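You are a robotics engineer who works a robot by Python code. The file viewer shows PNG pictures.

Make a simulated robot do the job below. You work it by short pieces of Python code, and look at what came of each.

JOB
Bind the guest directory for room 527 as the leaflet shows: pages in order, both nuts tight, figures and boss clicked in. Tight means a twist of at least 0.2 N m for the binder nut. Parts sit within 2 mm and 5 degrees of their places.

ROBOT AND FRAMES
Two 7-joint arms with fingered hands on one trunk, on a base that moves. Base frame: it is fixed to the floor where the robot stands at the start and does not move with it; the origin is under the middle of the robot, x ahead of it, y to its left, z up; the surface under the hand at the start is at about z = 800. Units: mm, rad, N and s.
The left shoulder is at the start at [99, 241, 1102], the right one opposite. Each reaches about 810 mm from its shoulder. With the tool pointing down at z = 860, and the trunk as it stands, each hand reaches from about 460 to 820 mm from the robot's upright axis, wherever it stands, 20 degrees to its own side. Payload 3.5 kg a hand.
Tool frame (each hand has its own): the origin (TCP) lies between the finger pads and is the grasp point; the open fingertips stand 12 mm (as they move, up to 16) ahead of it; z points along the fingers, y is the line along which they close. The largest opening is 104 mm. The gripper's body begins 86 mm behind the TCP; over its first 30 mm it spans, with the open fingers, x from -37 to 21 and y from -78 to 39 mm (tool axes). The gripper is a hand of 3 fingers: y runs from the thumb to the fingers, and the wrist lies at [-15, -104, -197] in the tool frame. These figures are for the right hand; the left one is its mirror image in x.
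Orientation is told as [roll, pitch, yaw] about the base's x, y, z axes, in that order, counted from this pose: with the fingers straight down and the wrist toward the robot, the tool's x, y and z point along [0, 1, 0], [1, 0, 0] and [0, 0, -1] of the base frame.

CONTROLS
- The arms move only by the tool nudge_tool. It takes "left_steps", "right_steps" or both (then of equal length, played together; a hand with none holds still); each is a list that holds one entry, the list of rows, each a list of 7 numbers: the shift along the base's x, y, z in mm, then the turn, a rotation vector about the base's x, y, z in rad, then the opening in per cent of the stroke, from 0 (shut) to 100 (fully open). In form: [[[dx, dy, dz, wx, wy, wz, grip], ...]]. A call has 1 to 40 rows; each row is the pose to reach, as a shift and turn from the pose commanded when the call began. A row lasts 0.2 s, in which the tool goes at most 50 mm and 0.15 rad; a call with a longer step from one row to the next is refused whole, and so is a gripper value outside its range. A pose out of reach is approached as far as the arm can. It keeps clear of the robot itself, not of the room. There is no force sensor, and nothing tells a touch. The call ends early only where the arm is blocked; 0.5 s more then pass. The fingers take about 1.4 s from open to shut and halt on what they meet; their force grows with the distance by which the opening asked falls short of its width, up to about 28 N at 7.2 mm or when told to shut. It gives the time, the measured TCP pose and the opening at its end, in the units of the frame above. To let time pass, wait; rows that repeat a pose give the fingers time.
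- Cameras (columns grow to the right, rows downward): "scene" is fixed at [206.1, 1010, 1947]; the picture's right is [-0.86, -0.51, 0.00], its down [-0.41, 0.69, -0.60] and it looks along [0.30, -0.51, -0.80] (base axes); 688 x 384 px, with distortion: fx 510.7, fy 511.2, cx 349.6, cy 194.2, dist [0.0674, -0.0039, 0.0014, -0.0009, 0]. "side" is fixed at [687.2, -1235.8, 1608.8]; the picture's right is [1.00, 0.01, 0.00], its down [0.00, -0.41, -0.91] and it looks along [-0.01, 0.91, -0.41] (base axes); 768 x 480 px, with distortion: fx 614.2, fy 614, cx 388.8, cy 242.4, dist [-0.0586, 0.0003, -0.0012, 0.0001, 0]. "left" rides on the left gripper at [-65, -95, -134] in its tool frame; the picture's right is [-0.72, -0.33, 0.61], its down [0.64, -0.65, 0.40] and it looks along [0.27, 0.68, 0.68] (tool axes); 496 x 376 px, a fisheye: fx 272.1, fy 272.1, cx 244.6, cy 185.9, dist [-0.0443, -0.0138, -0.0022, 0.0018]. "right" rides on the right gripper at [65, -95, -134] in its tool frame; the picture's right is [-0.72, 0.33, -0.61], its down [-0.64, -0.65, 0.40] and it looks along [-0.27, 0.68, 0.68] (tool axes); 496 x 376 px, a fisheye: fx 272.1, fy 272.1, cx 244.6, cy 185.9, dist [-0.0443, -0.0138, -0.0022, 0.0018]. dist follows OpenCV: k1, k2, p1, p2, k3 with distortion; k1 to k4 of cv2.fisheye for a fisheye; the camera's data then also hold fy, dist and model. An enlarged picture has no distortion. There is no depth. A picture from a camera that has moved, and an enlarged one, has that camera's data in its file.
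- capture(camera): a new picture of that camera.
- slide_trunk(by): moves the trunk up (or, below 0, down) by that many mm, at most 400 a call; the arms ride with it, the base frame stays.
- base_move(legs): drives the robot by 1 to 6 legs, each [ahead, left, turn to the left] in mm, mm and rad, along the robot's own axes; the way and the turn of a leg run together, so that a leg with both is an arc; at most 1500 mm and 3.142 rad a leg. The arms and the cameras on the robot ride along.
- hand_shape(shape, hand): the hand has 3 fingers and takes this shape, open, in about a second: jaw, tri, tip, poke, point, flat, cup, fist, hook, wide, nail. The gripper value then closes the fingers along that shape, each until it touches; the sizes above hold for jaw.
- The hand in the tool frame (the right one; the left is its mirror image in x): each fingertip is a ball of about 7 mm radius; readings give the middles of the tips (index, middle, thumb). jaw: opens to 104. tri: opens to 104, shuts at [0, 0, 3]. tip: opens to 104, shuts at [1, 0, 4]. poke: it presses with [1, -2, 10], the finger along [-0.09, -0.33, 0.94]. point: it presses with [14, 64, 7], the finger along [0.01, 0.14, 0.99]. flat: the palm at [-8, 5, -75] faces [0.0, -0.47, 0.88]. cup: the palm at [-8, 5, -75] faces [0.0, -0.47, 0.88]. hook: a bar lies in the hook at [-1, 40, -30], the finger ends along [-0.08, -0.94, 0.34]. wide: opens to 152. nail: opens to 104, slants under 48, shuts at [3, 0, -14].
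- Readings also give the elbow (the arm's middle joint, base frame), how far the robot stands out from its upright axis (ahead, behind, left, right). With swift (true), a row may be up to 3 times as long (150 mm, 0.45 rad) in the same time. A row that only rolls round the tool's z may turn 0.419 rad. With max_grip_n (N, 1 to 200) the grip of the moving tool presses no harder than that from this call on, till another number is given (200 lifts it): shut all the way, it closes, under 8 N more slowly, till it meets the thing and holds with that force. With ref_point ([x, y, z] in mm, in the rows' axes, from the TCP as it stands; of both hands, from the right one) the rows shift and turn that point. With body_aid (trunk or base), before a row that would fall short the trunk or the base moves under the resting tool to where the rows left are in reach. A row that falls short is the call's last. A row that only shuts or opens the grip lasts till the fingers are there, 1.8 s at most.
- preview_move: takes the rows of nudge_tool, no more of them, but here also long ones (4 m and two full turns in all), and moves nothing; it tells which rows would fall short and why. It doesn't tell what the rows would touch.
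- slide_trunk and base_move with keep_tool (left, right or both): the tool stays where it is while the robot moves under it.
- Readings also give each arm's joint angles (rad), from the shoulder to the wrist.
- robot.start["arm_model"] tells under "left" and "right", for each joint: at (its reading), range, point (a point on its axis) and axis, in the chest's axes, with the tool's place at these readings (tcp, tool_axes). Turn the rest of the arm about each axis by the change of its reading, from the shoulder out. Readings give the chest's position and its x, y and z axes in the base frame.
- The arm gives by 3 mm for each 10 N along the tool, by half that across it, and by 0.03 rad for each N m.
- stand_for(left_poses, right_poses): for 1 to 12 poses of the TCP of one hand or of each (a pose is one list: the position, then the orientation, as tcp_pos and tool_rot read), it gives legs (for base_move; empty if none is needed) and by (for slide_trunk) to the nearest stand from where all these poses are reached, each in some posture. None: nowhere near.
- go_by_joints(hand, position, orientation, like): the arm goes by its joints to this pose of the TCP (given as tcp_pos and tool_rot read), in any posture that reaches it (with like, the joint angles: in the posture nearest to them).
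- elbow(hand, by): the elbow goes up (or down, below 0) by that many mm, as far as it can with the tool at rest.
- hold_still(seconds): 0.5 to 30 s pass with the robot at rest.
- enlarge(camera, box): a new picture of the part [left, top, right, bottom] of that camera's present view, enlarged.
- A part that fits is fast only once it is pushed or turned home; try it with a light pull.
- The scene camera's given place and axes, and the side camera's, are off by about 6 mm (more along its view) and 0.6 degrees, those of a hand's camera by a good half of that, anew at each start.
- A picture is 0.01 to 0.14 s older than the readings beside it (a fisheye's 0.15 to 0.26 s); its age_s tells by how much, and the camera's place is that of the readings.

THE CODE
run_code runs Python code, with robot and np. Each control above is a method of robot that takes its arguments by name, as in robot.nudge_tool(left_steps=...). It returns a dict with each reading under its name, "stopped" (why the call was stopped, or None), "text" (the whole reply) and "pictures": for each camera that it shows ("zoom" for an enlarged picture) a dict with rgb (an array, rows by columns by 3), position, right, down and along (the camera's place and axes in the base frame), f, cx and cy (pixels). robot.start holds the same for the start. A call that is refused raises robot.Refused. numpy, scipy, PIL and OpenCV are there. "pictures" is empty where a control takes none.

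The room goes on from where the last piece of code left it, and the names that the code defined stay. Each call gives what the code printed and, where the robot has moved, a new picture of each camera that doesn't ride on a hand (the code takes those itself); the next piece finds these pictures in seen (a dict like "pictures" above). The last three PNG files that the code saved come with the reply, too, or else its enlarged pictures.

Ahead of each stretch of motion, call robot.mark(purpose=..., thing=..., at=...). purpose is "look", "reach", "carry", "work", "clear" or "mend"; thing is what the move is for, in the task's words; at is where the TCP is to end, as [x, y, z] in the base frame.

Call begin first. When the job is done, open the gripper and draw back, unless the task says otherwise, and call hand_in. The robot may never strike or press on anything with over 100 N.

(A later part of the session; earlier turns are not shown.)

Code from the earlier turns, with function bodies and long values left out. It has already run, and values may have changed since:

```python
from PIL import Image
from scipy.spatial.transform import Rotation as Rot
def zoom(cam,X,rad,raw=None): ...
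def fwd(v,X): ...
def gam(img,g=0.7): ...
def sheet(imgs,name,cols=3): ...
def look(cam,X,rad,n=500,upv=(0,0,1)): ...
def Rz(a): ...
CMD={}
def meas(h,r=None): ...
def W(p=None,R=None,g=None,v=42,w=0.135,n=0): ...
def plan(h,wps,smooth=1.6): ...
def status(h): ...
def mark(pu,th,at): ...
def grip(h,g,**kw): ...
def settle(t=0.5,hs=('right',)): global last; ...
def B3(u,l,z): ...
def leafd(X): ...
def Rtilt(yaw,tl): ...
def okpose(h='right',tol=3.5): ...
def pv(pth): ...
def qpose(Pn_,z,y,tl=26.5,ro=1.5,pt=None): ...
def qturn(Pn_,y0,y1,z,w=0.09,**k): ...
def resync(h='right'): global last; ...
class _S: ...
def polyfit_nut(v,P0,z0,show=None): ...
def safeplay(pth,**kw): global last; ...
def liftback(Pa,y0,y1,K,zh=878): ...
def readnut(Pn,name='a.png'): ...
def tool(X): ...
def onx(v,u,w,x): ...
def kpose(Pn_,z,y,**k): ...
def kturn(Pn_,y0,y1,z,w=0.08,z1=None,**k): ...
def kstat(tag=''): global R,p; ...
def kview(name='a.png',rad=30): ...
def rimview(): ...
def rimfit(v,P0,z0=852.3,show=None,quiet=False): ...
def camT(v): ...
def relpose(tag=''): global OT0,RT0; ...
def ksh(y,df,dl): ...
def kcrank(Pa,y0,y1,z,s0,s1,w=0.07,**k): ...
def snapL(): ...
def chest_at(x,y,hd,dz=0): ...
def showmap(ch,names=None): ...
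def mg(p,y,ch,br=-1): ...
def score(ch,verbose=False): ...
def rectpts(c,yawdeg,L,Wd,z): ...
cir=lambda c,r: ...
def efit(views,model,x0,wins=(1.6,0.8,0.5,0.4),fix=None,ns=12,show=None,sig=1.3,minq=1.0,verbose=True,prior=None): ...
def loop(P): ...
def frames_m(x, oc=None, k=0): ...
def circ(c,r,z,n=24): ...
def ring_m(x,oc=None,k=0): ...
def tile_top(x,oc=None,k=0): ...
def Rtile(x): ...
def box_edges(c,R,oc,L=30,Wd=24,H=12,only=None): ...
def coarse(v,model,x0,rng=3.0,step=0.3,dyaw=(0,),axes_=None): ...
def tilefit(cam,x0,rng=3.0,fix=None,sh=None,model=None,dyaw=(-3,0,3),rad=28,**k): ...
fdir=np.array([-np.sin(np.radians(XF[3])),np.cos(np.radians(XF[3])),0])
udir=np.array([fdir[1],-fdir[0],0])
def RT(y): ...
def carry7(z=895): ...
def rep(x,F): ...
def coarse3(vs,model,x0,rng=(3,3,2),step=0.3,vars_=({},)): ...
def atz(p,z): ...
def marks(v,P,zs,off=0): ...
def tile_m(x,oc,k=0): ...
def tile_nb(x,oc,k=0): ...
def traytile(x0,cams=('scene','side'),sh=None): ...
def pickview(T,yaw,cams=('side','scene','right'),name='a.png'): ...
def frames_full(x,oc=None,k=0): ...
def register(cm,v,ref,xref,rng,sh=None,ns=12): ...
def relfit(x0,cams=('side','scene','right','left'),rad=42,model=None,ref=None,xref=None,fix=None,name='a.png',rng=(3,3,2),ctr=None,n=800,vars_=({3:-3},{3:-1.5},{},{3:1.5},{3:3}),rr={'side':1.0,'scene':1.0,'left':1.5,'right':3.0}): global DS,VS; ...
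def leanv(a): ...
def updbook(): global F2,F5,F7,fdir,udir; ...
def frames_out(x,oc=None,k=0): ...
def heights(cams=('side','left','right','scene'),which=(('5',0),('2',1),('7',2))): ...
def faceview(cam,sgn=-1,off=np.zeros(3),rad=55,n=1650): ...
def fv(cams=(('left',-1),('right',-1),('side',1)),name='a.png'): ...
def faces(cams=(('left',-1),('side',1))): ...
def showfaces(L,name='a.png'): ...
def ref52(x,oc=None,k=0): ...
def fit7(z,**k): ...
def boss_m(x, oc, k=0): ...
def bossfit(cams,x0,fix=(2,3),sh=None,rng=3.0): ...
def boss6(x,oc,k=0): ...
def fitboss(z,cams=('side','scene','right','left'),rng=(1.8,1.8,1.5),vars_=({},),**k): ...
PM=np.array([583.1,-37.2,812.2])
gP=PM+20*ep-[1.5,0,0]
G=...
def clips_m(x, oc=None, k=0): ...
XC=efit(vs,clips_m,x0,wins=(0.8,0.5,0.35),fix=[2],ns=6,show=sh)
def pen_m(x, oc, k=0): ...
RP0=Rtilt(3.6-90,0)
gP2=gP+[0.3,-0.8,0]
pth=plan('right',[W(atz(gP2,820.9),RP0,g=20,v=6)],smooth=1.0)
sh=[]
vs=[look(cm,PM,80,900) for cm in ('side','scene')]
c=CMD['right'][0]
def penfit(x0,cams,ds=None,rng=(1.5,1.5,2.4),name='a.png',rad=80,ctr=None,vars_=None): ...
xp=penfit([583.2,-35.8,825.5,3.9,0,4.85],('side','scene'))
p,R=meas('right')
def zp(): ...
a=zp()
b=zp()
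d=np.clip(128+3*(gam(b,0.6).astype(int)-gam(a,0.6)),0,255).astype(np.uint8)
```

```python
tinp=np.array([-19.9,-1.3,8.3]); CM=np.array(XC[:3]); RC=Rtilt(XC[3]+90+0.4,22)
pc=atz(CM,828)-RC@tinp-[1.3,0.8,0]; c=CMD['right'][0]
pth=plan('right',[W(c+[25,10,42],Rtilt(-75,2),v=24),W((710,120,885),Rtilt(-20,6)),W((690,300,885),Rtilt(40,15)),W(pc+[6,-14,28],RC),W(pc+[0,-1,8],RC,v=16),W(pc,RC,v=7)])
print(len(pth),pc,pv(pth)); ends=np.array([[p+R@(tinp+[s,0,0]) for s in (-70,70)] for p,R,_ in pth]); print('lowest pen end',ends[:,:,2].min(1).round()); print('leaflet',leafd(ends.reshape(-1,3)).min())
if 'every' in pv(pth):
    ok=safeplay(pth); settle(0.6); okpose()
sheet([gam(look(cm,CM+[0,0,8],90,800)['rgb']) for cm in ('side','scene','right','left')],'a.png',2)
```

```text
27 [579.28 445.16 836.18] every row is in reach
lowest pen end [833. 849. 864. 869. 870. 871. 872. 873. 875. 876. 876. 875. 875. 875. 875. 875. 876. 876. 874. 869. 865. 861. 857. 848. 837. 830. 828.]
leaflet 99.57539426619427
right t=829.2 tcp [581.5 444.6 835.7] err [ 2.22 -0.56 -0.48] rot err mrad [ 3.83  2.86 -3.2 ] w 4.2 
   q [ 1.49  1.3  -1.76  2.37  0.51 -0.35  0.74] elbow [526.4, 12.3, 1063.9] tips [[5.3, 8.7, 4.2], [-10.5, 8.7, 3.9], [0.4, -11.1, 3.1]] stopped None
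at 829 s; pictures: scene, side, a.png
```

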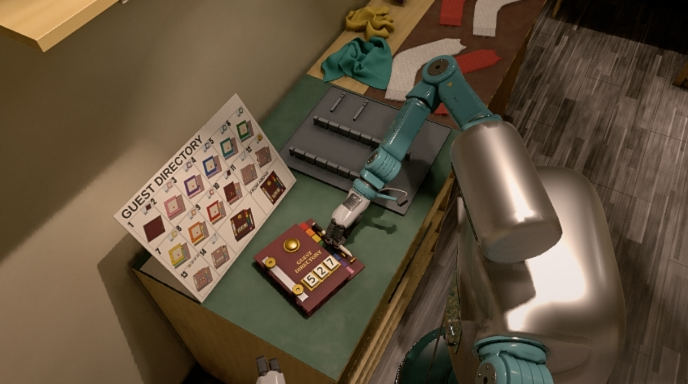

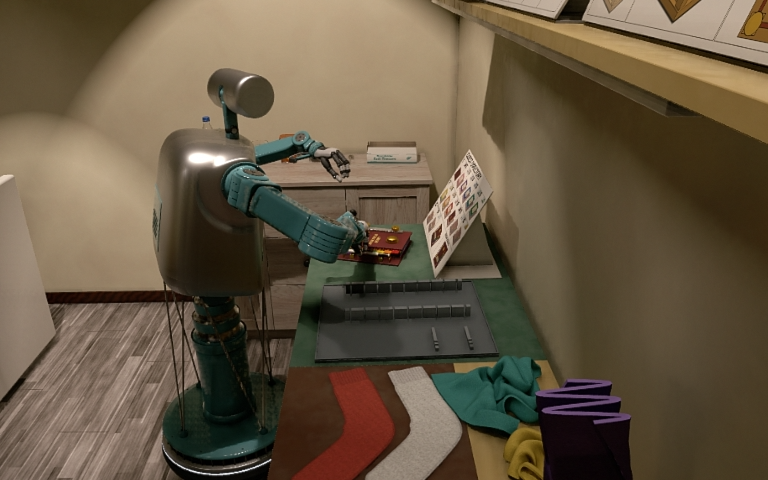

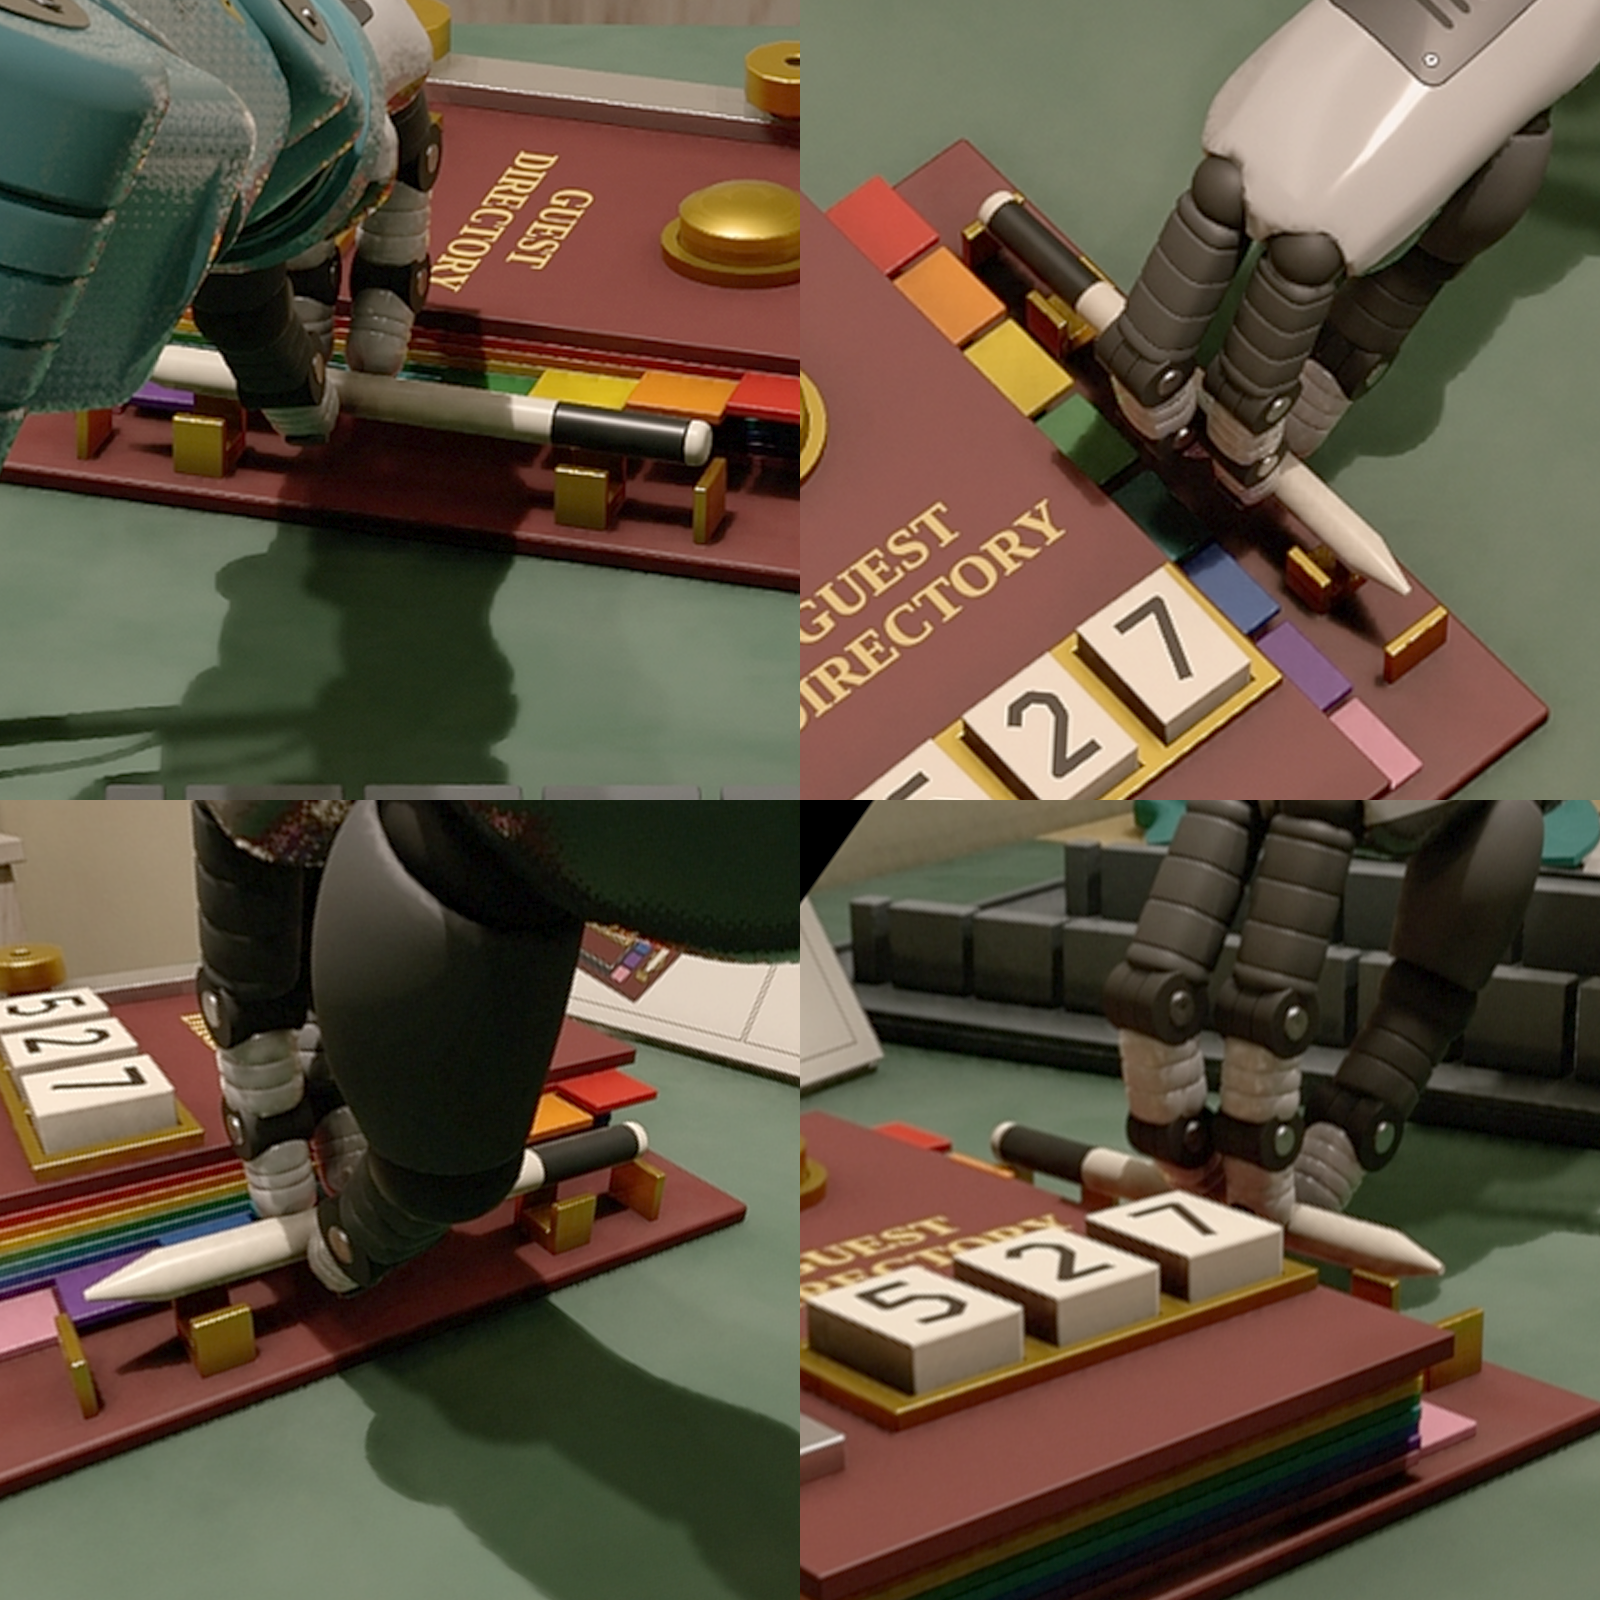

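```python
def clips_v(x,oc=None,k=0):
    E=clips_m(x); a=np.radians(x[3]); e=np.array([np.cos(a),np.sin(a),0]); f=np.array([-e[1],e[0],0]); c=np.array(x[:3]); sl=np.sign((oc-c)@f)
    for su in (1,-1):
        for u in (x[4]-x[5]/2,x[4]+x[5]/2,x[8],x[8]+x[9]):
            p=c+su*u*e+sl*x[7]/2*f; E.append((p,p-[0,0,12]))
    return E
def fitpen(z,cams=('side','scene','right'),rng=(2.4,2.4,1.8),name='a.png',vars_=None,x0=None):
    vs=[look(cm,CM+[0,0,4],82,950) for cm in cams]; sh=[]; ds=[]
    for cm,v in zip(cams,vs):
        d=register(cm,v,clips_v,np.array(XC),{'side':0.6,'scene':0.3,'left':1.0,'right':3.0}[cm],sh,6); ds.append(d)
    print('  offsets',{cm:d.round(2).tolist() for cm,d in zip(cams,ds)})
    m2=lambda x,oc,k: [(a+ds[k],b+ds[k]) for a,b in pen_m(x,oc,k)]
    x=coarse3(vs,m2,x0 or [*CM[:2],z,XC[3]+180,0,4.9],rng,0.3,vars_ or [{3:a,4:b} for a in (-1.6,-0.8,0,0.8,1.6) for b in (-1,0,1,2)]); s2=[]
    x=efit(vs,m2,x,wins=(0.8,0.55,0.4),fix=[5],show=s2)
    sheet([np.where((a==[0,255,255]).all(2,keepdims=True),np.uint8([255,0,255]),b) for a,b in zip(sh,s2)],name,2)
    d=x[:3]-CM; dy=(x[3]-XC[3])%360-180; k=np.radians(dy)*45; h=np.radians(x[4])*45
    print('pen rel clips: du %.2f dl %.2f z %.2f dyaw %.2f tip up %.2f | near clip l %.2f z %.2f, far clip l %.2f z %.2f'%(d@udir,d@fdir,x[2],dy,x[4],d@fdir-k,x[2]+h,d@fdir+k,x[2]-h)); return x
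xp=fitpen(827.5)
```

```text
offsets {'side': [-0.47, -0.17, -0.3], 'scene': [0.01, 0.03, -0.01], 'right': [-1.6, -1.3, -0.69]}
  fit [602.24 442.53 827.13 166.76   1.18   4.9 ] med res 0.136 inl 0.63 n 421
pen rel clips: du 1.95 dl -0.02 z 827.13 dyaw 1.03 tip up 1.18 | near clip l -0.83 z 828.06, far clip l 0.79 z 826.20
at 829 s; pictures: a.png
```

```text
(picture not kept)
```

```python
def penmove(x,z,du=0,dl=0,level=True):
    p,R=CMD['right']; dR=Rz(np.radians(-((x[3]-XC[3])%360-180)))@Rot.from_rotvec(-np.radians(x[4] if level else 0)*fdir).as_matrix(); arm=R@tinp
    return p+arm+(atz(CM,z)+du*udir+dl*fdir-x[:3])-dR@arm, dR@R
p1,R1=penmove(xp,824.5)
ok=safeplay([(p1+[0,0,0.8],R1,0),(p1-[0,0,1.5],R1,0),(p1-[0,0,3.7],R1,0)]); settle(0.5)
xp=fitpen(821,rng=(1.5,1.5,1.5),vars_=[{3:a,4:b} for a in (-0.8,0,0.8) for b in (-1,0,1)])
```

```text
right t=830.8 tcp [577.6 446.3 828.4] err [ 0.31  0.24 -1.04] rot err mrad [ 2.25 -0.36  8.11] w 3.7 
   q [ 1.42  1.29 -1.72  2.38  0.4  -0.38  0.81] elbow [528.2, 11.9, 1055.5] tips [[6.6, 8.1, 3.8], [-10.5, 8.7, 3.9], [0.4, -11.1, 3.1]] stopped None
  offsets {'side': [-0.65, -0.23, -0.41], 'scene': [0.03, 0.03, -0.01], 'right': [-0.88, -2.14, -0.37]}
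  fit [600.02 444.21 821.11 166.35  -1.89   4.9 ] med res 0.150 inl 0.57 n 410
pen rel clips: du -0.61 dl 1.06 z 821.11 dyaw 0.62 tip up -1.89 | near clip l 0.57 z 819.62, far clip l 1.55 z 822.59
at 831 s; pictures: scene, side, a.png
```

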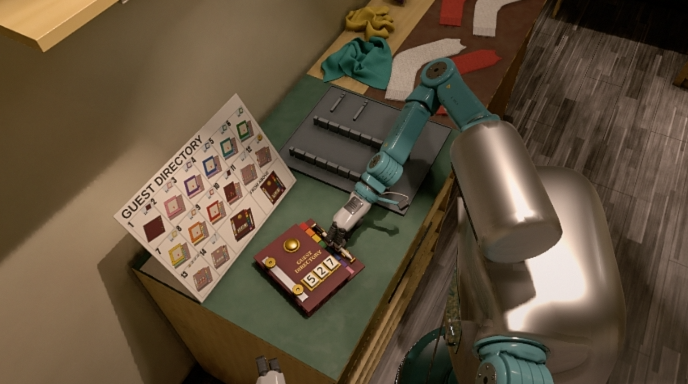

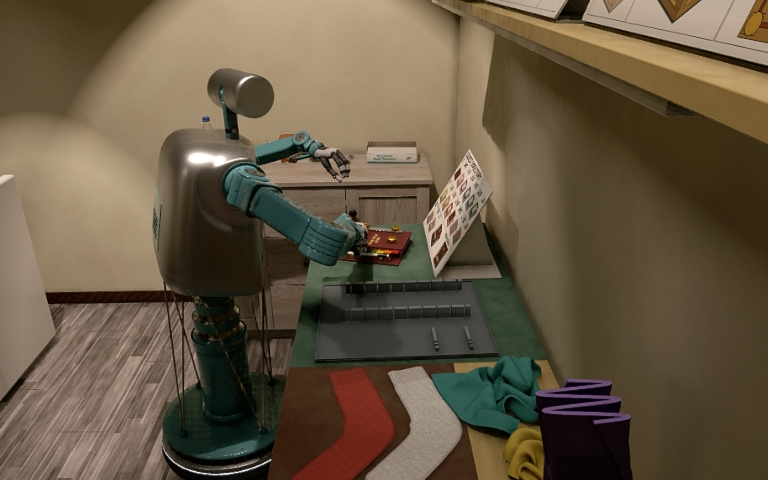

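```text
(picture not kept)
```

```python
import inspect
xp=fitpen(821.0,rng=(1.8,1.8,1.5))
status('right')
p2,R2=penmove(xp,816.0,level=False); print(p2,CMD['right'][0]); p3,R3=penmove(xp,816.0,level=True); print(p3)
```

```text
offsets {'side': [-0.66, -0.23, -0.42], 'scene': [0.02, 0.03, -0.01], 'right': [-0.34, -1.83, -0.68]}
  fit [599.99 444.25 821.15 166.35  -1.88   4.9 ] med res 0.141 inl 0.59 n 410
pen rel clips: du -0.66 dl 1.09 z 821.15 dyaw 0.62 tip up -1.88 | near clip l 0.60 z 819.67, far clip l 1.57 z 822.63
right t=830.8 tcp [577.6 446.3 828.4] err [ 0.31  0.24 -1.04] rot err mrad [ 2.25 -0.36  8.11] w 3.7 
   q [ 1.42  1.29 -1.72  2.38  0.4  -0.38  0.81] elbow [528.2, 11.9, 1055.5] tips [[6.6, 8.1, 3.8], [-10.5, 8.7, 3.9], [0.4, -11.1, 3.1]] stopped None
[577.7  445.06 824.29] [577.29 446.06 829.44]
[577.95 444.99 824.95]
at 831 s; pictures: a.png
```

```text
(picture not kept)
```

```python
xh=xp.copy(); xh[4]=xp[4]*0.5
pa,Ra=penmove(xh,820.4); pb,Rb=penmove(xh,818.4); pc,Rc=penmove(xh,816.2)
mark('carry','pen',pc)
safeplay([(pa,Ra,0),(pb,Rb,0),(pc,Rc,0)],max_grip_n=5)
settle()
xp=fitpen(816.3,rng=(1.8,1.8,2.4))
```

```text
right t=832.2 tcp [579.3 446.1 824.9] err [1.48 1.07 0.08] rot err mrad [-2.67  0.25  5.28] w 3.7 
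   q [ 1.4   1.29 -1.71  2.37  0.39 -0.38  0.83] elbow [530.3, 12.3, 1055.6] tips [[6.6, 8.1, 3.8], [-10.5, 8.7, 3.9], [0.4, -11.1, 3.1]] stopped None
  offsets {'side': [-0.66, -0.24, -0.44], 'scene': [-0.0, 0.06, -0.03], 'right': [-0.06, -1.4, 0.96]}
  fit [600.78 443.34 816.66 165.6    0.11   4.9 ] med res 0.151 inl 0.64 n 385
pen rel clips: du 0.34 dl 0.40 z 816.66 dyaw -0.13 tip up 0.11 | near clip l 0.50 z 816.74, far clip l 0.29 z 816.57
at 832 s; pictures: scene, side, a.png
```

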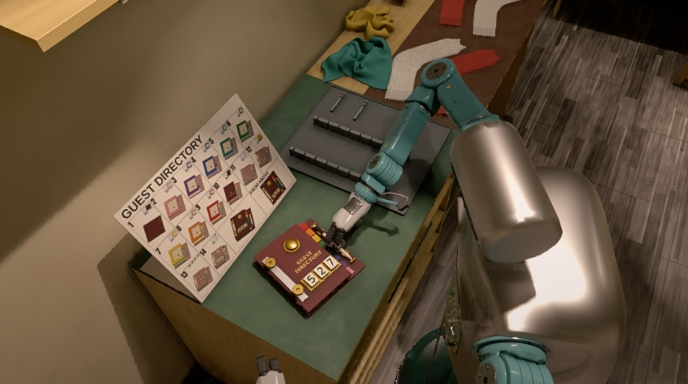

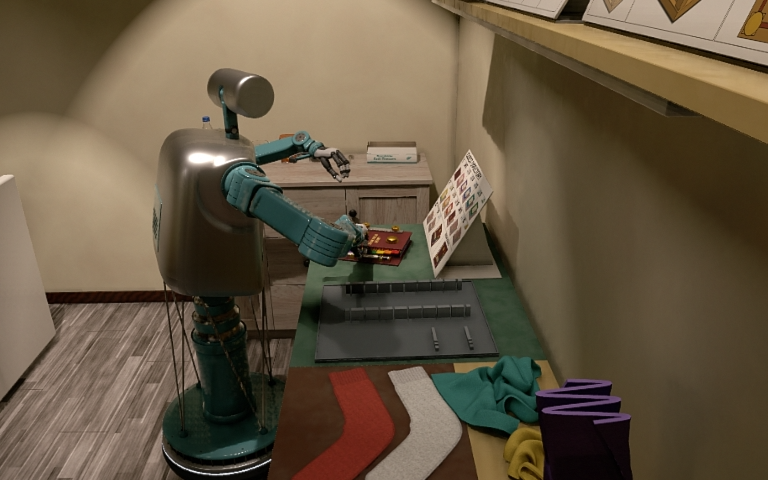

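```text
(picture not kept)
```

```python
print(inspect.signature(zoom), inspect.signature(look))
r=robot.enlarge(camera='scene',box=[180,150,305,305])
from PIL import Image
im=r['pictures']['zoom']['rgb']; print(im.shape)
Image.fromarray(im).resize((im.shape[1]*2,im.shape[0]*2),Image.LANCZOS).save('a.png')
r=robot.enlarge(camera='scene',box=[222,160,302,245])
im=r['pictures']['zoom']['rgb']; print(im.shape)
Image.fromarray(im).resize((im.shape[1]*2,im.shape[0]*2),Image.LANCZOS).save('b.png')
```

```text
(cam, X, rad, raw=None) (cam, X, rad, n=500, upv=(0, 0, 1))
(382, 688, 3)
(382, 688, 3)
at 832 s; pictures: a.png, b.png
```

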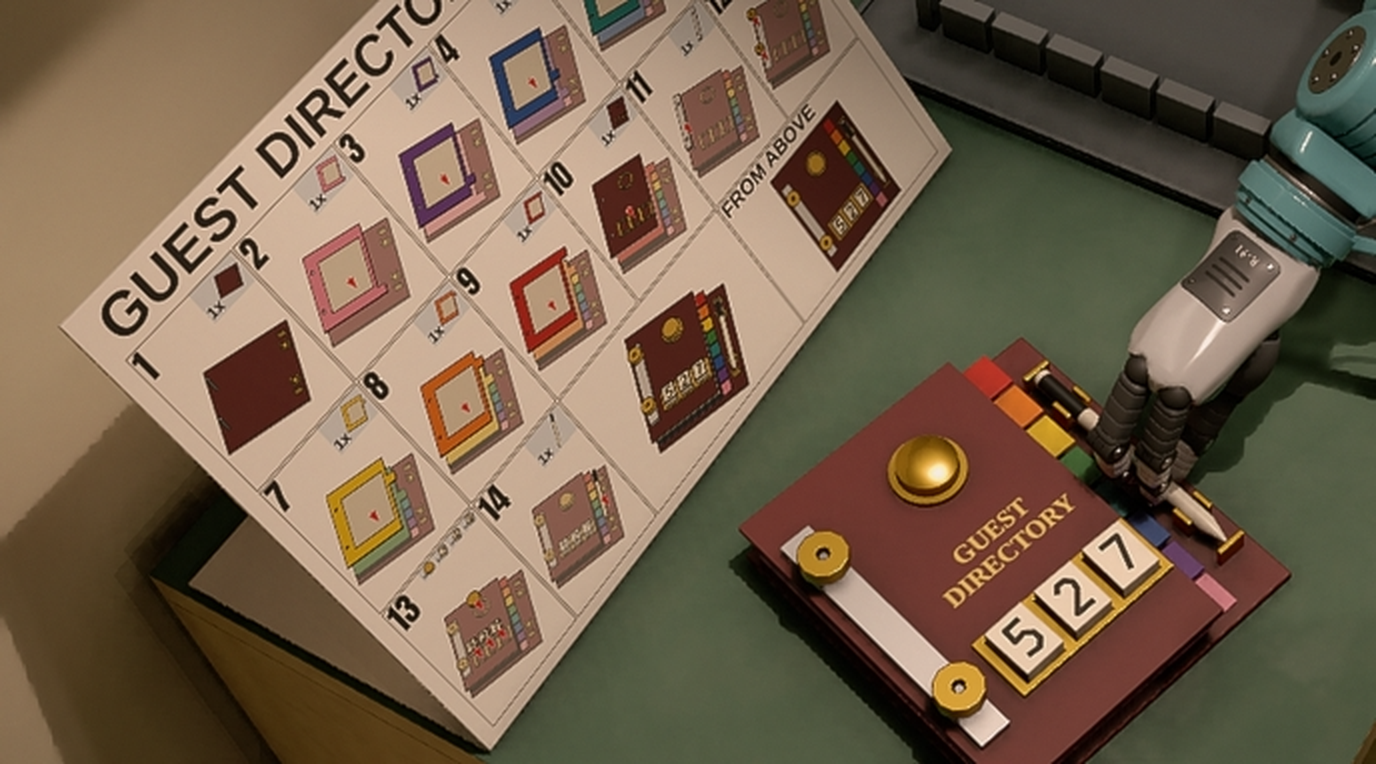

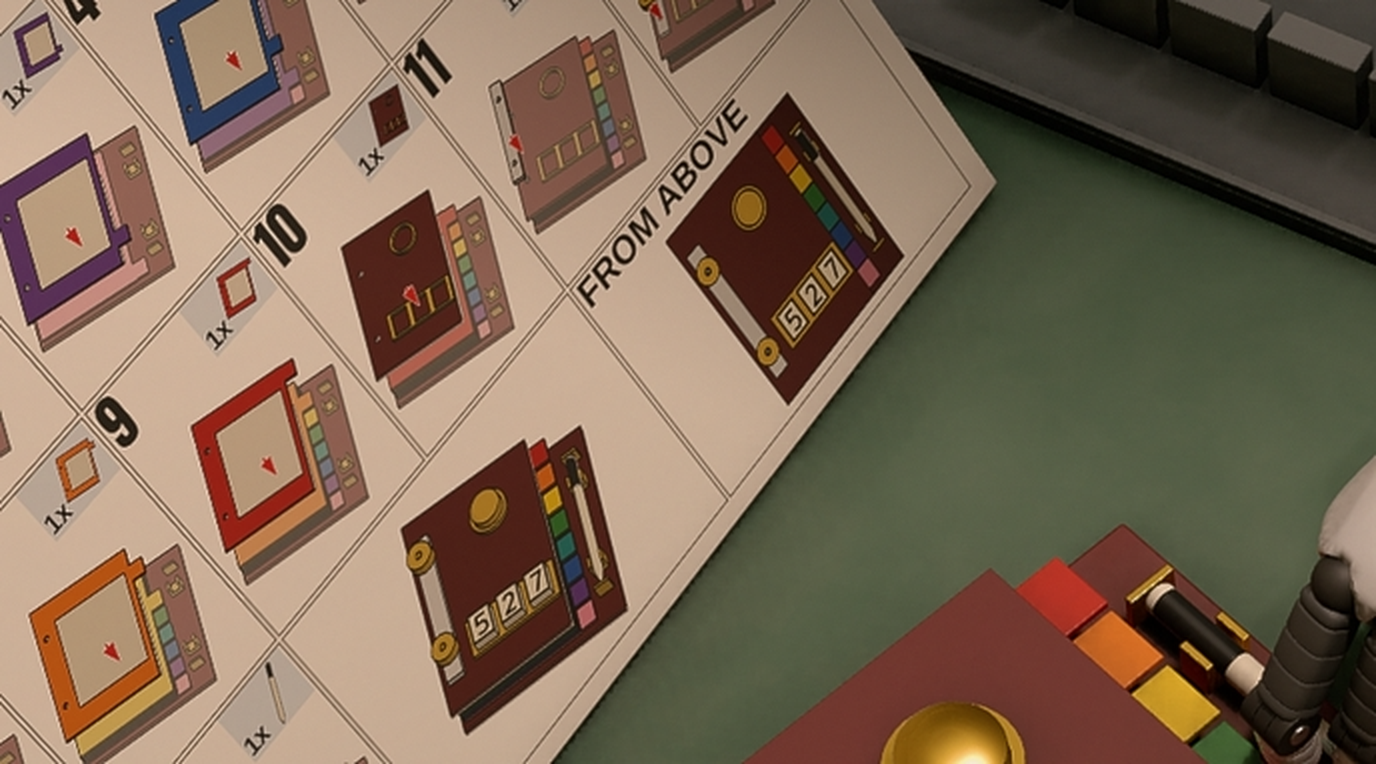

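```python
p,R=CMD['right']; pd=p+np.array([0,0,-2.4])-0.3*fdir-0.2*udir
mark('carry','pen',pd)
safeplay([(pd,R,0)],max_grip_n=5)
settle()
xp=fitpen(814.6,rng=(1.5,1.5,2.1))
```

```text
right t=833.3 tcp [577.2 446.2 823.3] err [-0.35  1.41  0.88] rot err mrad [ 0.7  -2.59  6.53] w 3.7 
   q [ 1.39  1.29 -1.71  2.37  0.38 -0.38  0.83] elbow [530.0, 12.6, 1055.0] tips [[6.6, 8.1, 3.8], [-10.5, 8.7, 3.9], [0.4, -11.1, 3.1]] stopped None
  offsets {'side': [-0.69, -0.27, -0.5], 'scene': [0.01, 0.04, -0.02], 'right': [0.47, 0.28, -0.31]}
  fit [600.61 442.81 816.6  165.29   0.08   4.9 ] med res 0.139 inl 0.64 n 380
pen rel clips: du 0.31 dl -0.16 z 816.60 dyaw -0.44 tip up 0.08 | near clip l 0.19 z 816.67, far clip l -0.50 z 816.54
at 833 s; pictures: scene, side, a.png
```

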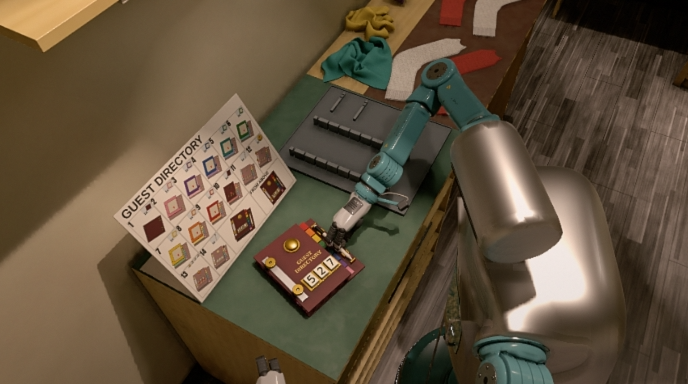

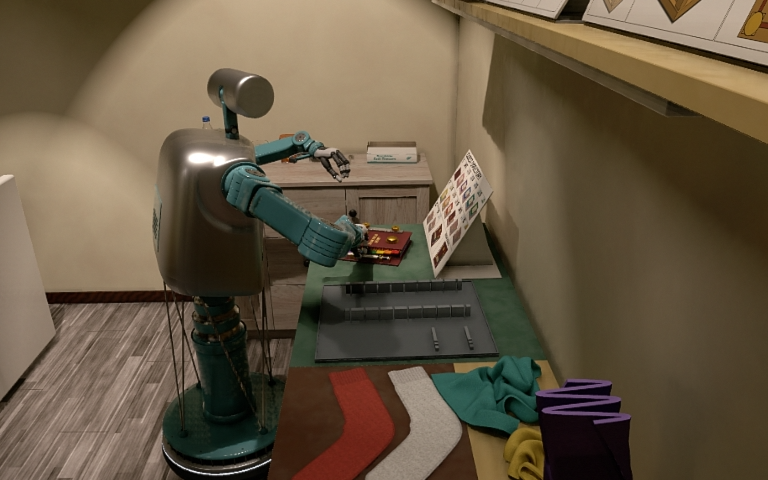

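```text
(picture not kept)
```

```python
print(XC)
cF=atz(CM,812)+45*udir; cN=atz(CM,812)-45*udir
vs=[look('side',cF,18,650),look('scene',cF,18,650),look('right',cF,18,650),look('side',cN,18,650),look('scene',cN,18,650),look('right',cN,18,650)]
sheet([gam(v['rgb'],0.55) for v in vs],'a.png',3)
```

```text
[600.35 443.04 818.8  -14.27  45.09  11.59  11.95  16.58  71.54   2.62]
at 833 s; pictures: a.png
```

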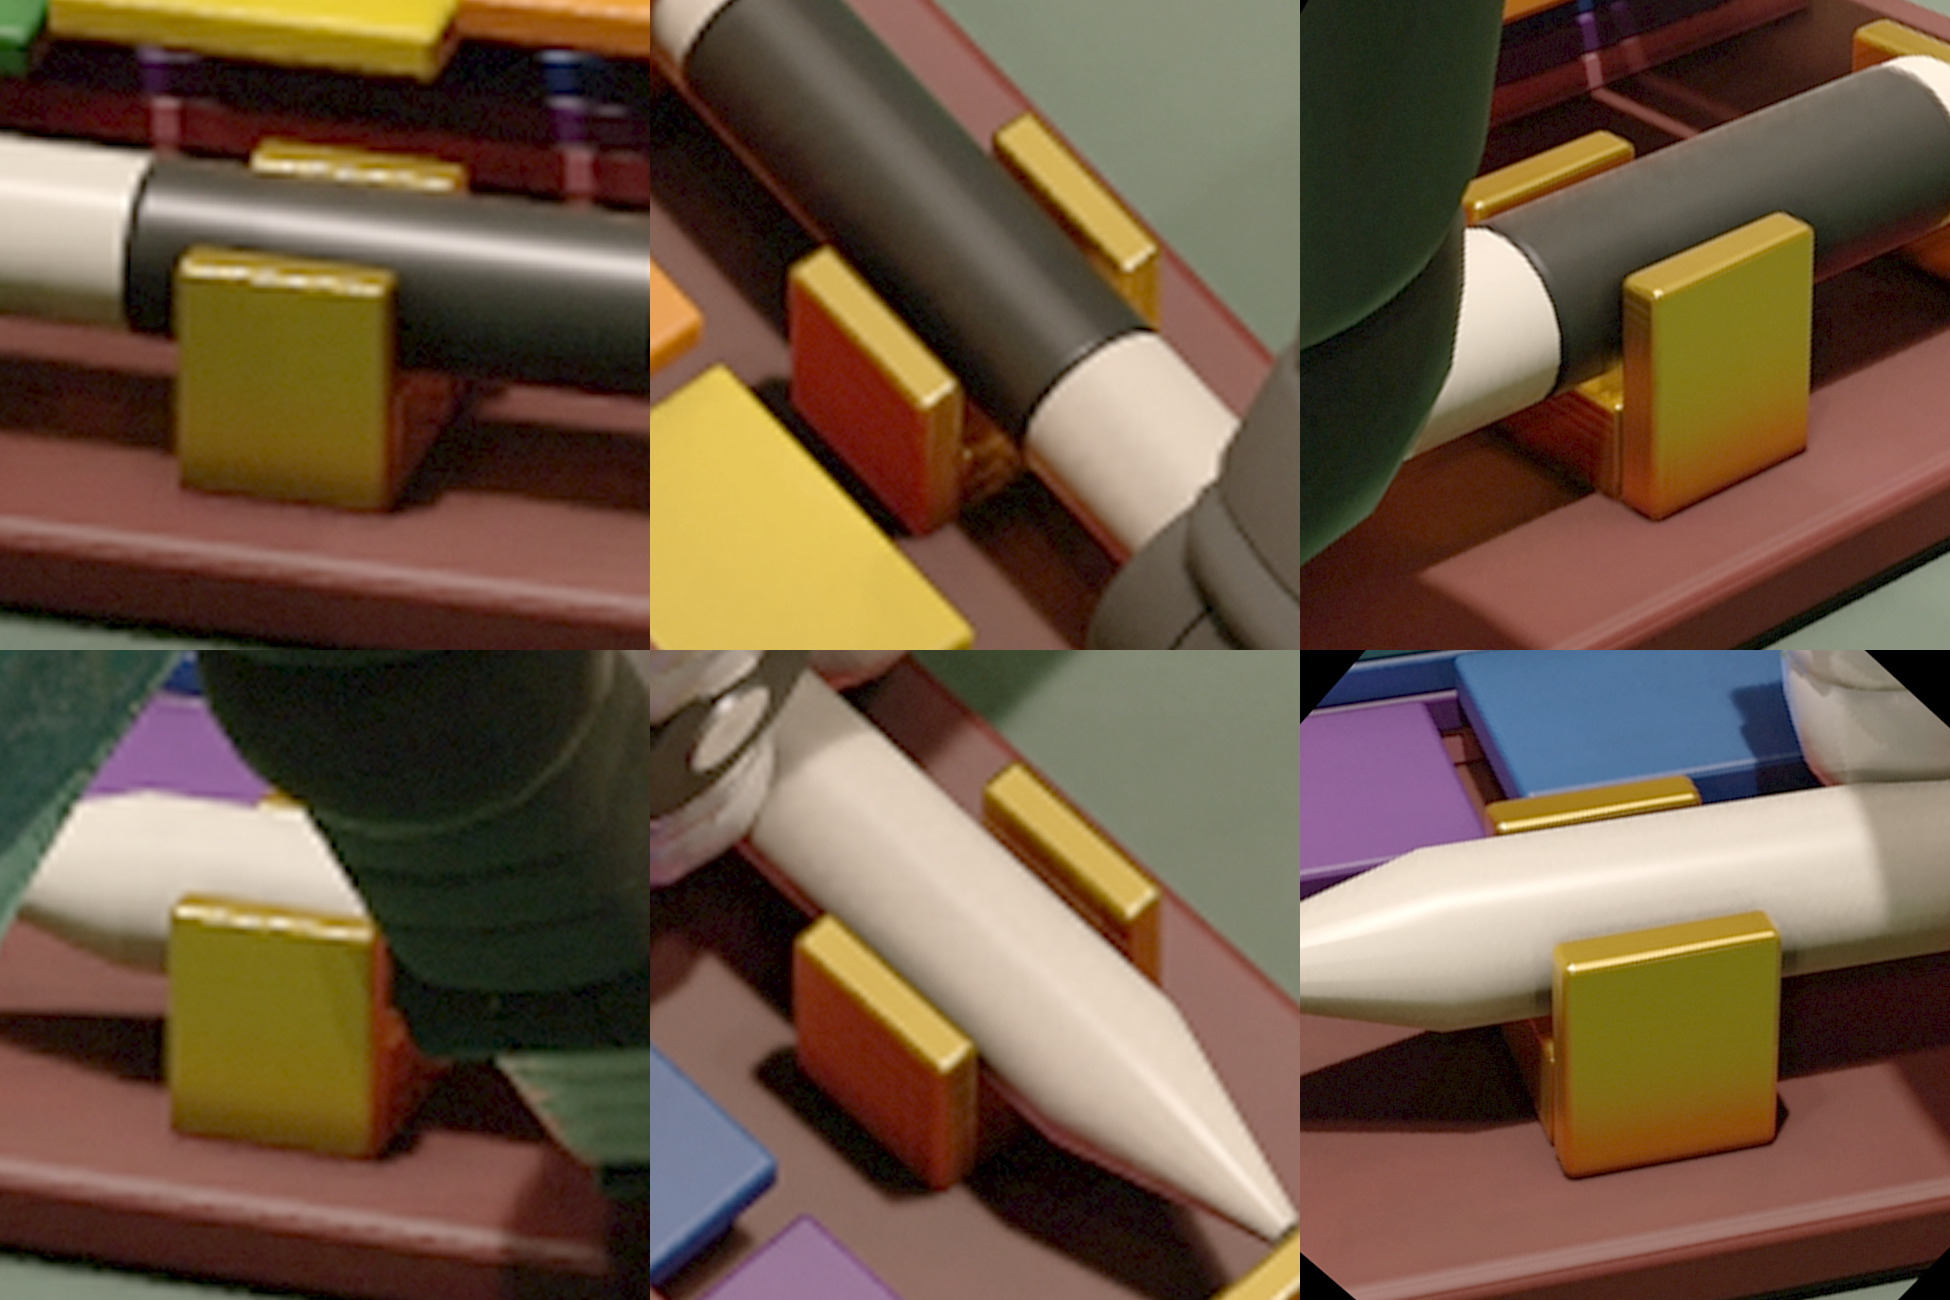

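```python
v=vs[2]; print({k:(type(a).__name__) for k,a in v.items()})
def proj_(v,X):
    d=np.array(X)-np.array(v['position']); return np.array([v['cx']+v['f']*(d@v['right'])/(d@v['along']), v['cy']+v['f']*(d@v['down'])/(d@v['along'])])
from PIL import ImageDraw
outs=[]
for cc,su in ((cF,1),(cN,-1)):
    off=np.array([0.47,0.28,-0.31])
    v=look('right',cc-4*fdir-3*udir,11,950); im=Image.fromarray(gam(v['rgb'],0.5)); d=ImageDraw.Draw(im)
    u0=su*XC[4]-XC[5]/2
    for l in (-XC[7]/2,-XC[6]/2):
        for z in range(803,821):
            P=atz(CM,z)+u0*udir+l*fdir+off; q=proj_(v,P); d.ellipse([q[0]-2,q[1]-2,q[0]+2,q[1]+2],fill=(0,255,255))
            if l==-XC[7]/2: d.text((q[0]+6,q[1]-5),str(z),fill=(255,255,255))
    for z,col in ((810,(255,0,255)),(811.6,(0,255,0))):
        for l in np.linspace(-6,6,25):
            q=proj_(v,atz(CM,z)+u0*udir+l*fdir+off); d.ellipse([q[0]-1,q[1]-1,q[0]+1,q[1]+1],fill=col)
    outs.append(np.array(im))
sheet(outs,'a.png',2)
```

```text
{'rgb': 'ndarray', 'H': 'ndarray', 'src': 'dict'}
Traceback (most recent call last):
  File "code317", line 12, in <module>
    P=atz(CM,z)+u0*udir+l*fdir+off; q=proj_(v,P); d.ellipse([q[0]-2,q[1]-2,q[0]+2,q[1]+2],fill=(0,255,255))
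                                      ~~~~~^^^^^
  File "code317", line 3, in proj_
    d=np.array(X)-np.array(v['position']); return np.array([v['cx']+v['f']*(d@v['right'])/(d@v['along']), v['cy']+v['f']*(d@v['down'])/(d@v['along'])])
                           ~^^^^^^^^^^^^
KeyError: 'position'
at 833 s; pictures: 4065_zoom.png
```

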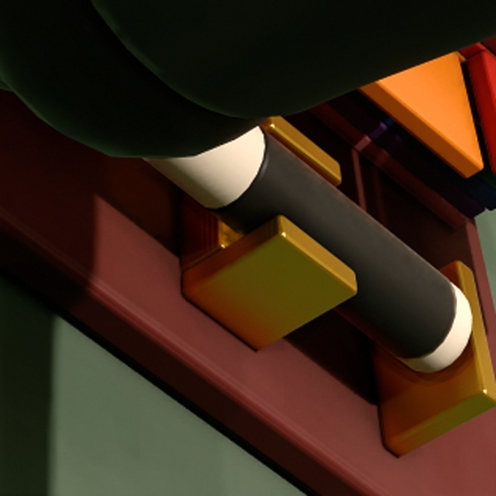

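```python
outs=[]
for cc,su in ((cF,1),(cN,-1)):
    off=np.array([0.47,0.28,-0.31])
    v=look('right',cc-4*fdir-3*udir,11,950); im=Image.fromarray(gam(v['rgb'],0.5)); d=ImageDraw.Draw(im)
    u0=su*XC[4]-XC[5]/2
    for l in (-XC[7]/2,-XC[6]/2):
        for z in range(803,821):
            P=atz(CM,z)+u0*udir+l*fdir+off; q=fwd(v,P[None])[0]; d.ellipse([q[0]-2,q[1]-2,q[0]+2,q[1]+2],fill=(0,255,255))
            if l==-XC[7]/2: d.text((q[0]+6,q[1]-5),str(z),fill=(255,255,255))
    for z,col in ((810,(255,0,255)),(811.6,(0,255,0))):
        for l in np.linspace(-6,6,25):
            q=fwd(v,(atz(CM,z)+u0*udir+l*fdir+off)[None])[0]; d.ellipse([q[0]-1,q[1]-1,q[0]+1,q[1]+1],fill=col)
    outs.append(np.array(im))
sheet(outs,'a.png',2)
```

```text
at 833 s; pictures: a.png
```

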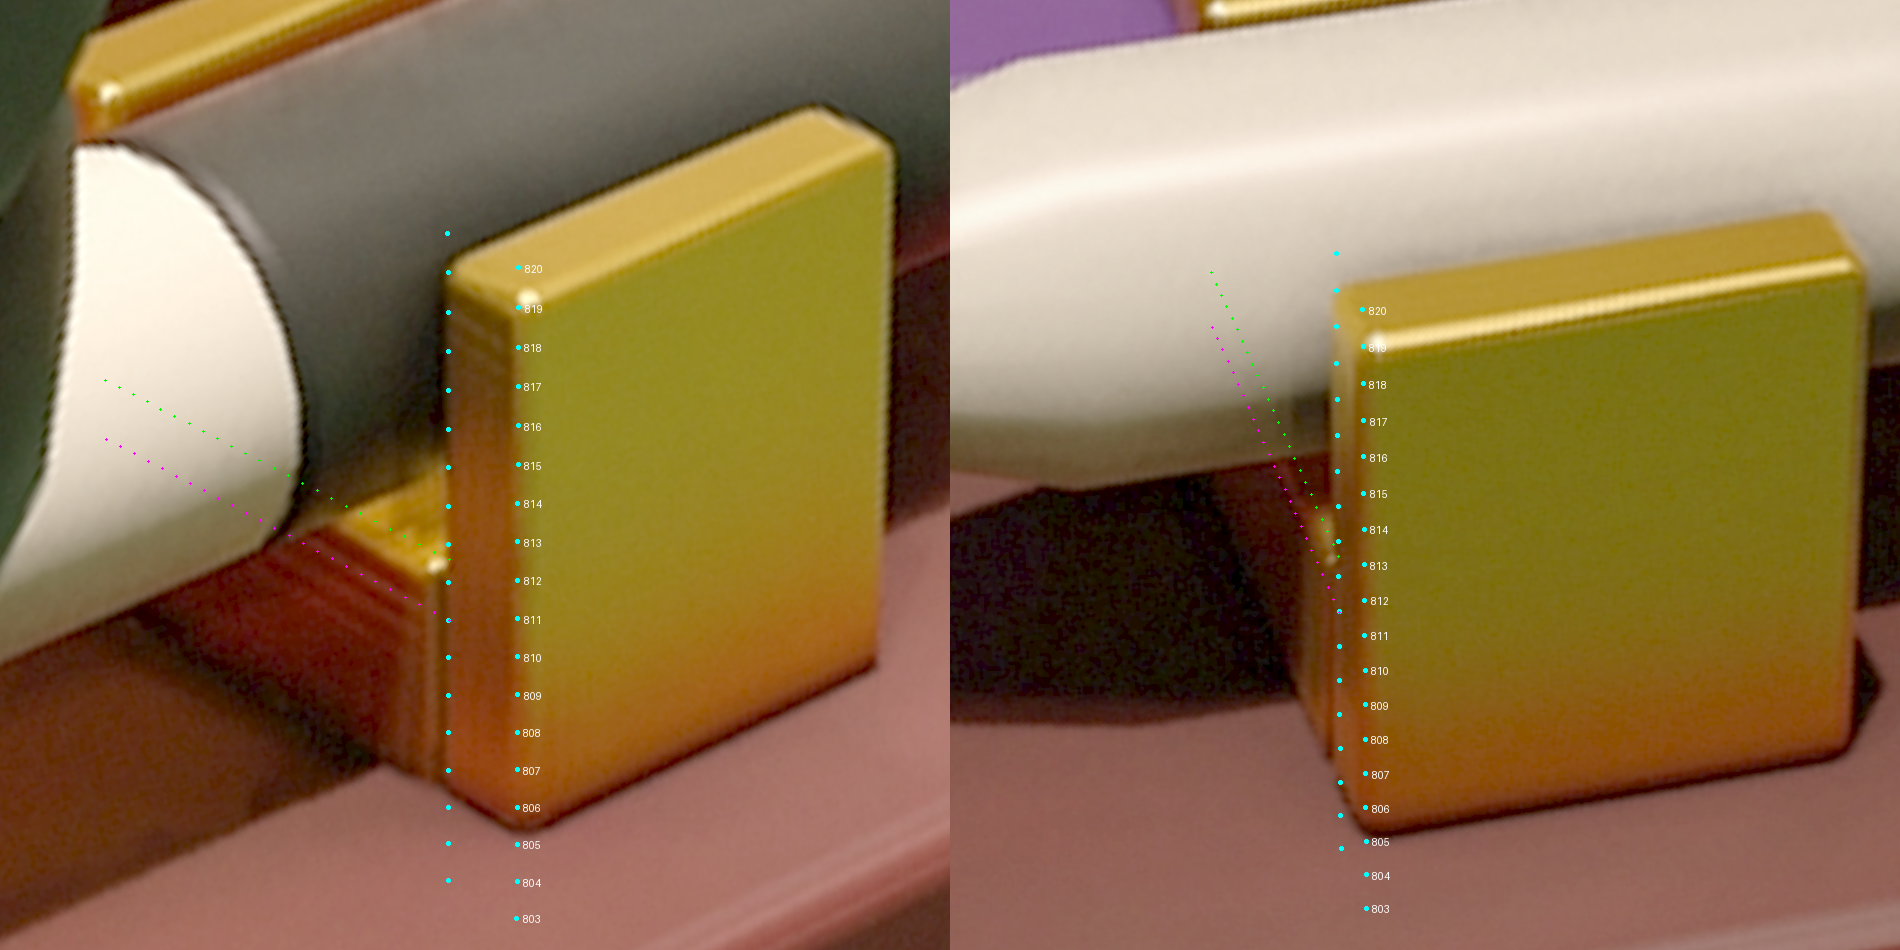

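```python
p,R=CMD['right']
pend=np.array([520.,330.,960.])
mark('clear','pen',pend)
grip('right',14)
status('right')
xp=fitpen(816.6,cams=('side','scene'),rng=(1.5,1.5,1.5))
```

```text
right t=834.9 tcp [577.8 444.9 822.6] err [0.25 0.11 0.18] rot err mrad [-3.88 -0.38  5.9 ] w 15.5 
   q [ 1.39  1.29 -1.71  2.37  0.38 -0.38  0.83] elbow [530.0, 12.6, 1055.0] tips [[5.4, 12.3, 4.4], [-10.9, 13.3, 4.1], [-0.1, -15.1, 1.9]] stopped None
right t=834.9 tcp [577.8 444.9 822.6] err [0.25 0.11 0.18] rot err mrad [-3.88 -0.38  5.9 ] w 15.5 
   q [ 1.39  1.29 -1.71  2.37  0.38 -0.38  0.83] elbow [530.0, 12.6, 1055.0] tips [[5.4, 12.3, 4.4], [-10.9, 13.3, 4.1], [-0.1, -15.1, 1.9]] stopped None
  offsets {'side': [-0.69, -0.27, -0.49], 'scene': [-0.02, -0.0, -0.01]}
  fit [600.6  442.75 816.58 165.37   0.07   4.9 ] med res 0.122 inl 0.65 n 269
pen rel clips: du 0.31 dl -0.22 z 816.58 dyaw -0.36 tip up 0.07 | near clip l 0.06 z 816.63, far clip l -0.50 z 816.53
at 835 s; pictures: scene, side, a.png
```

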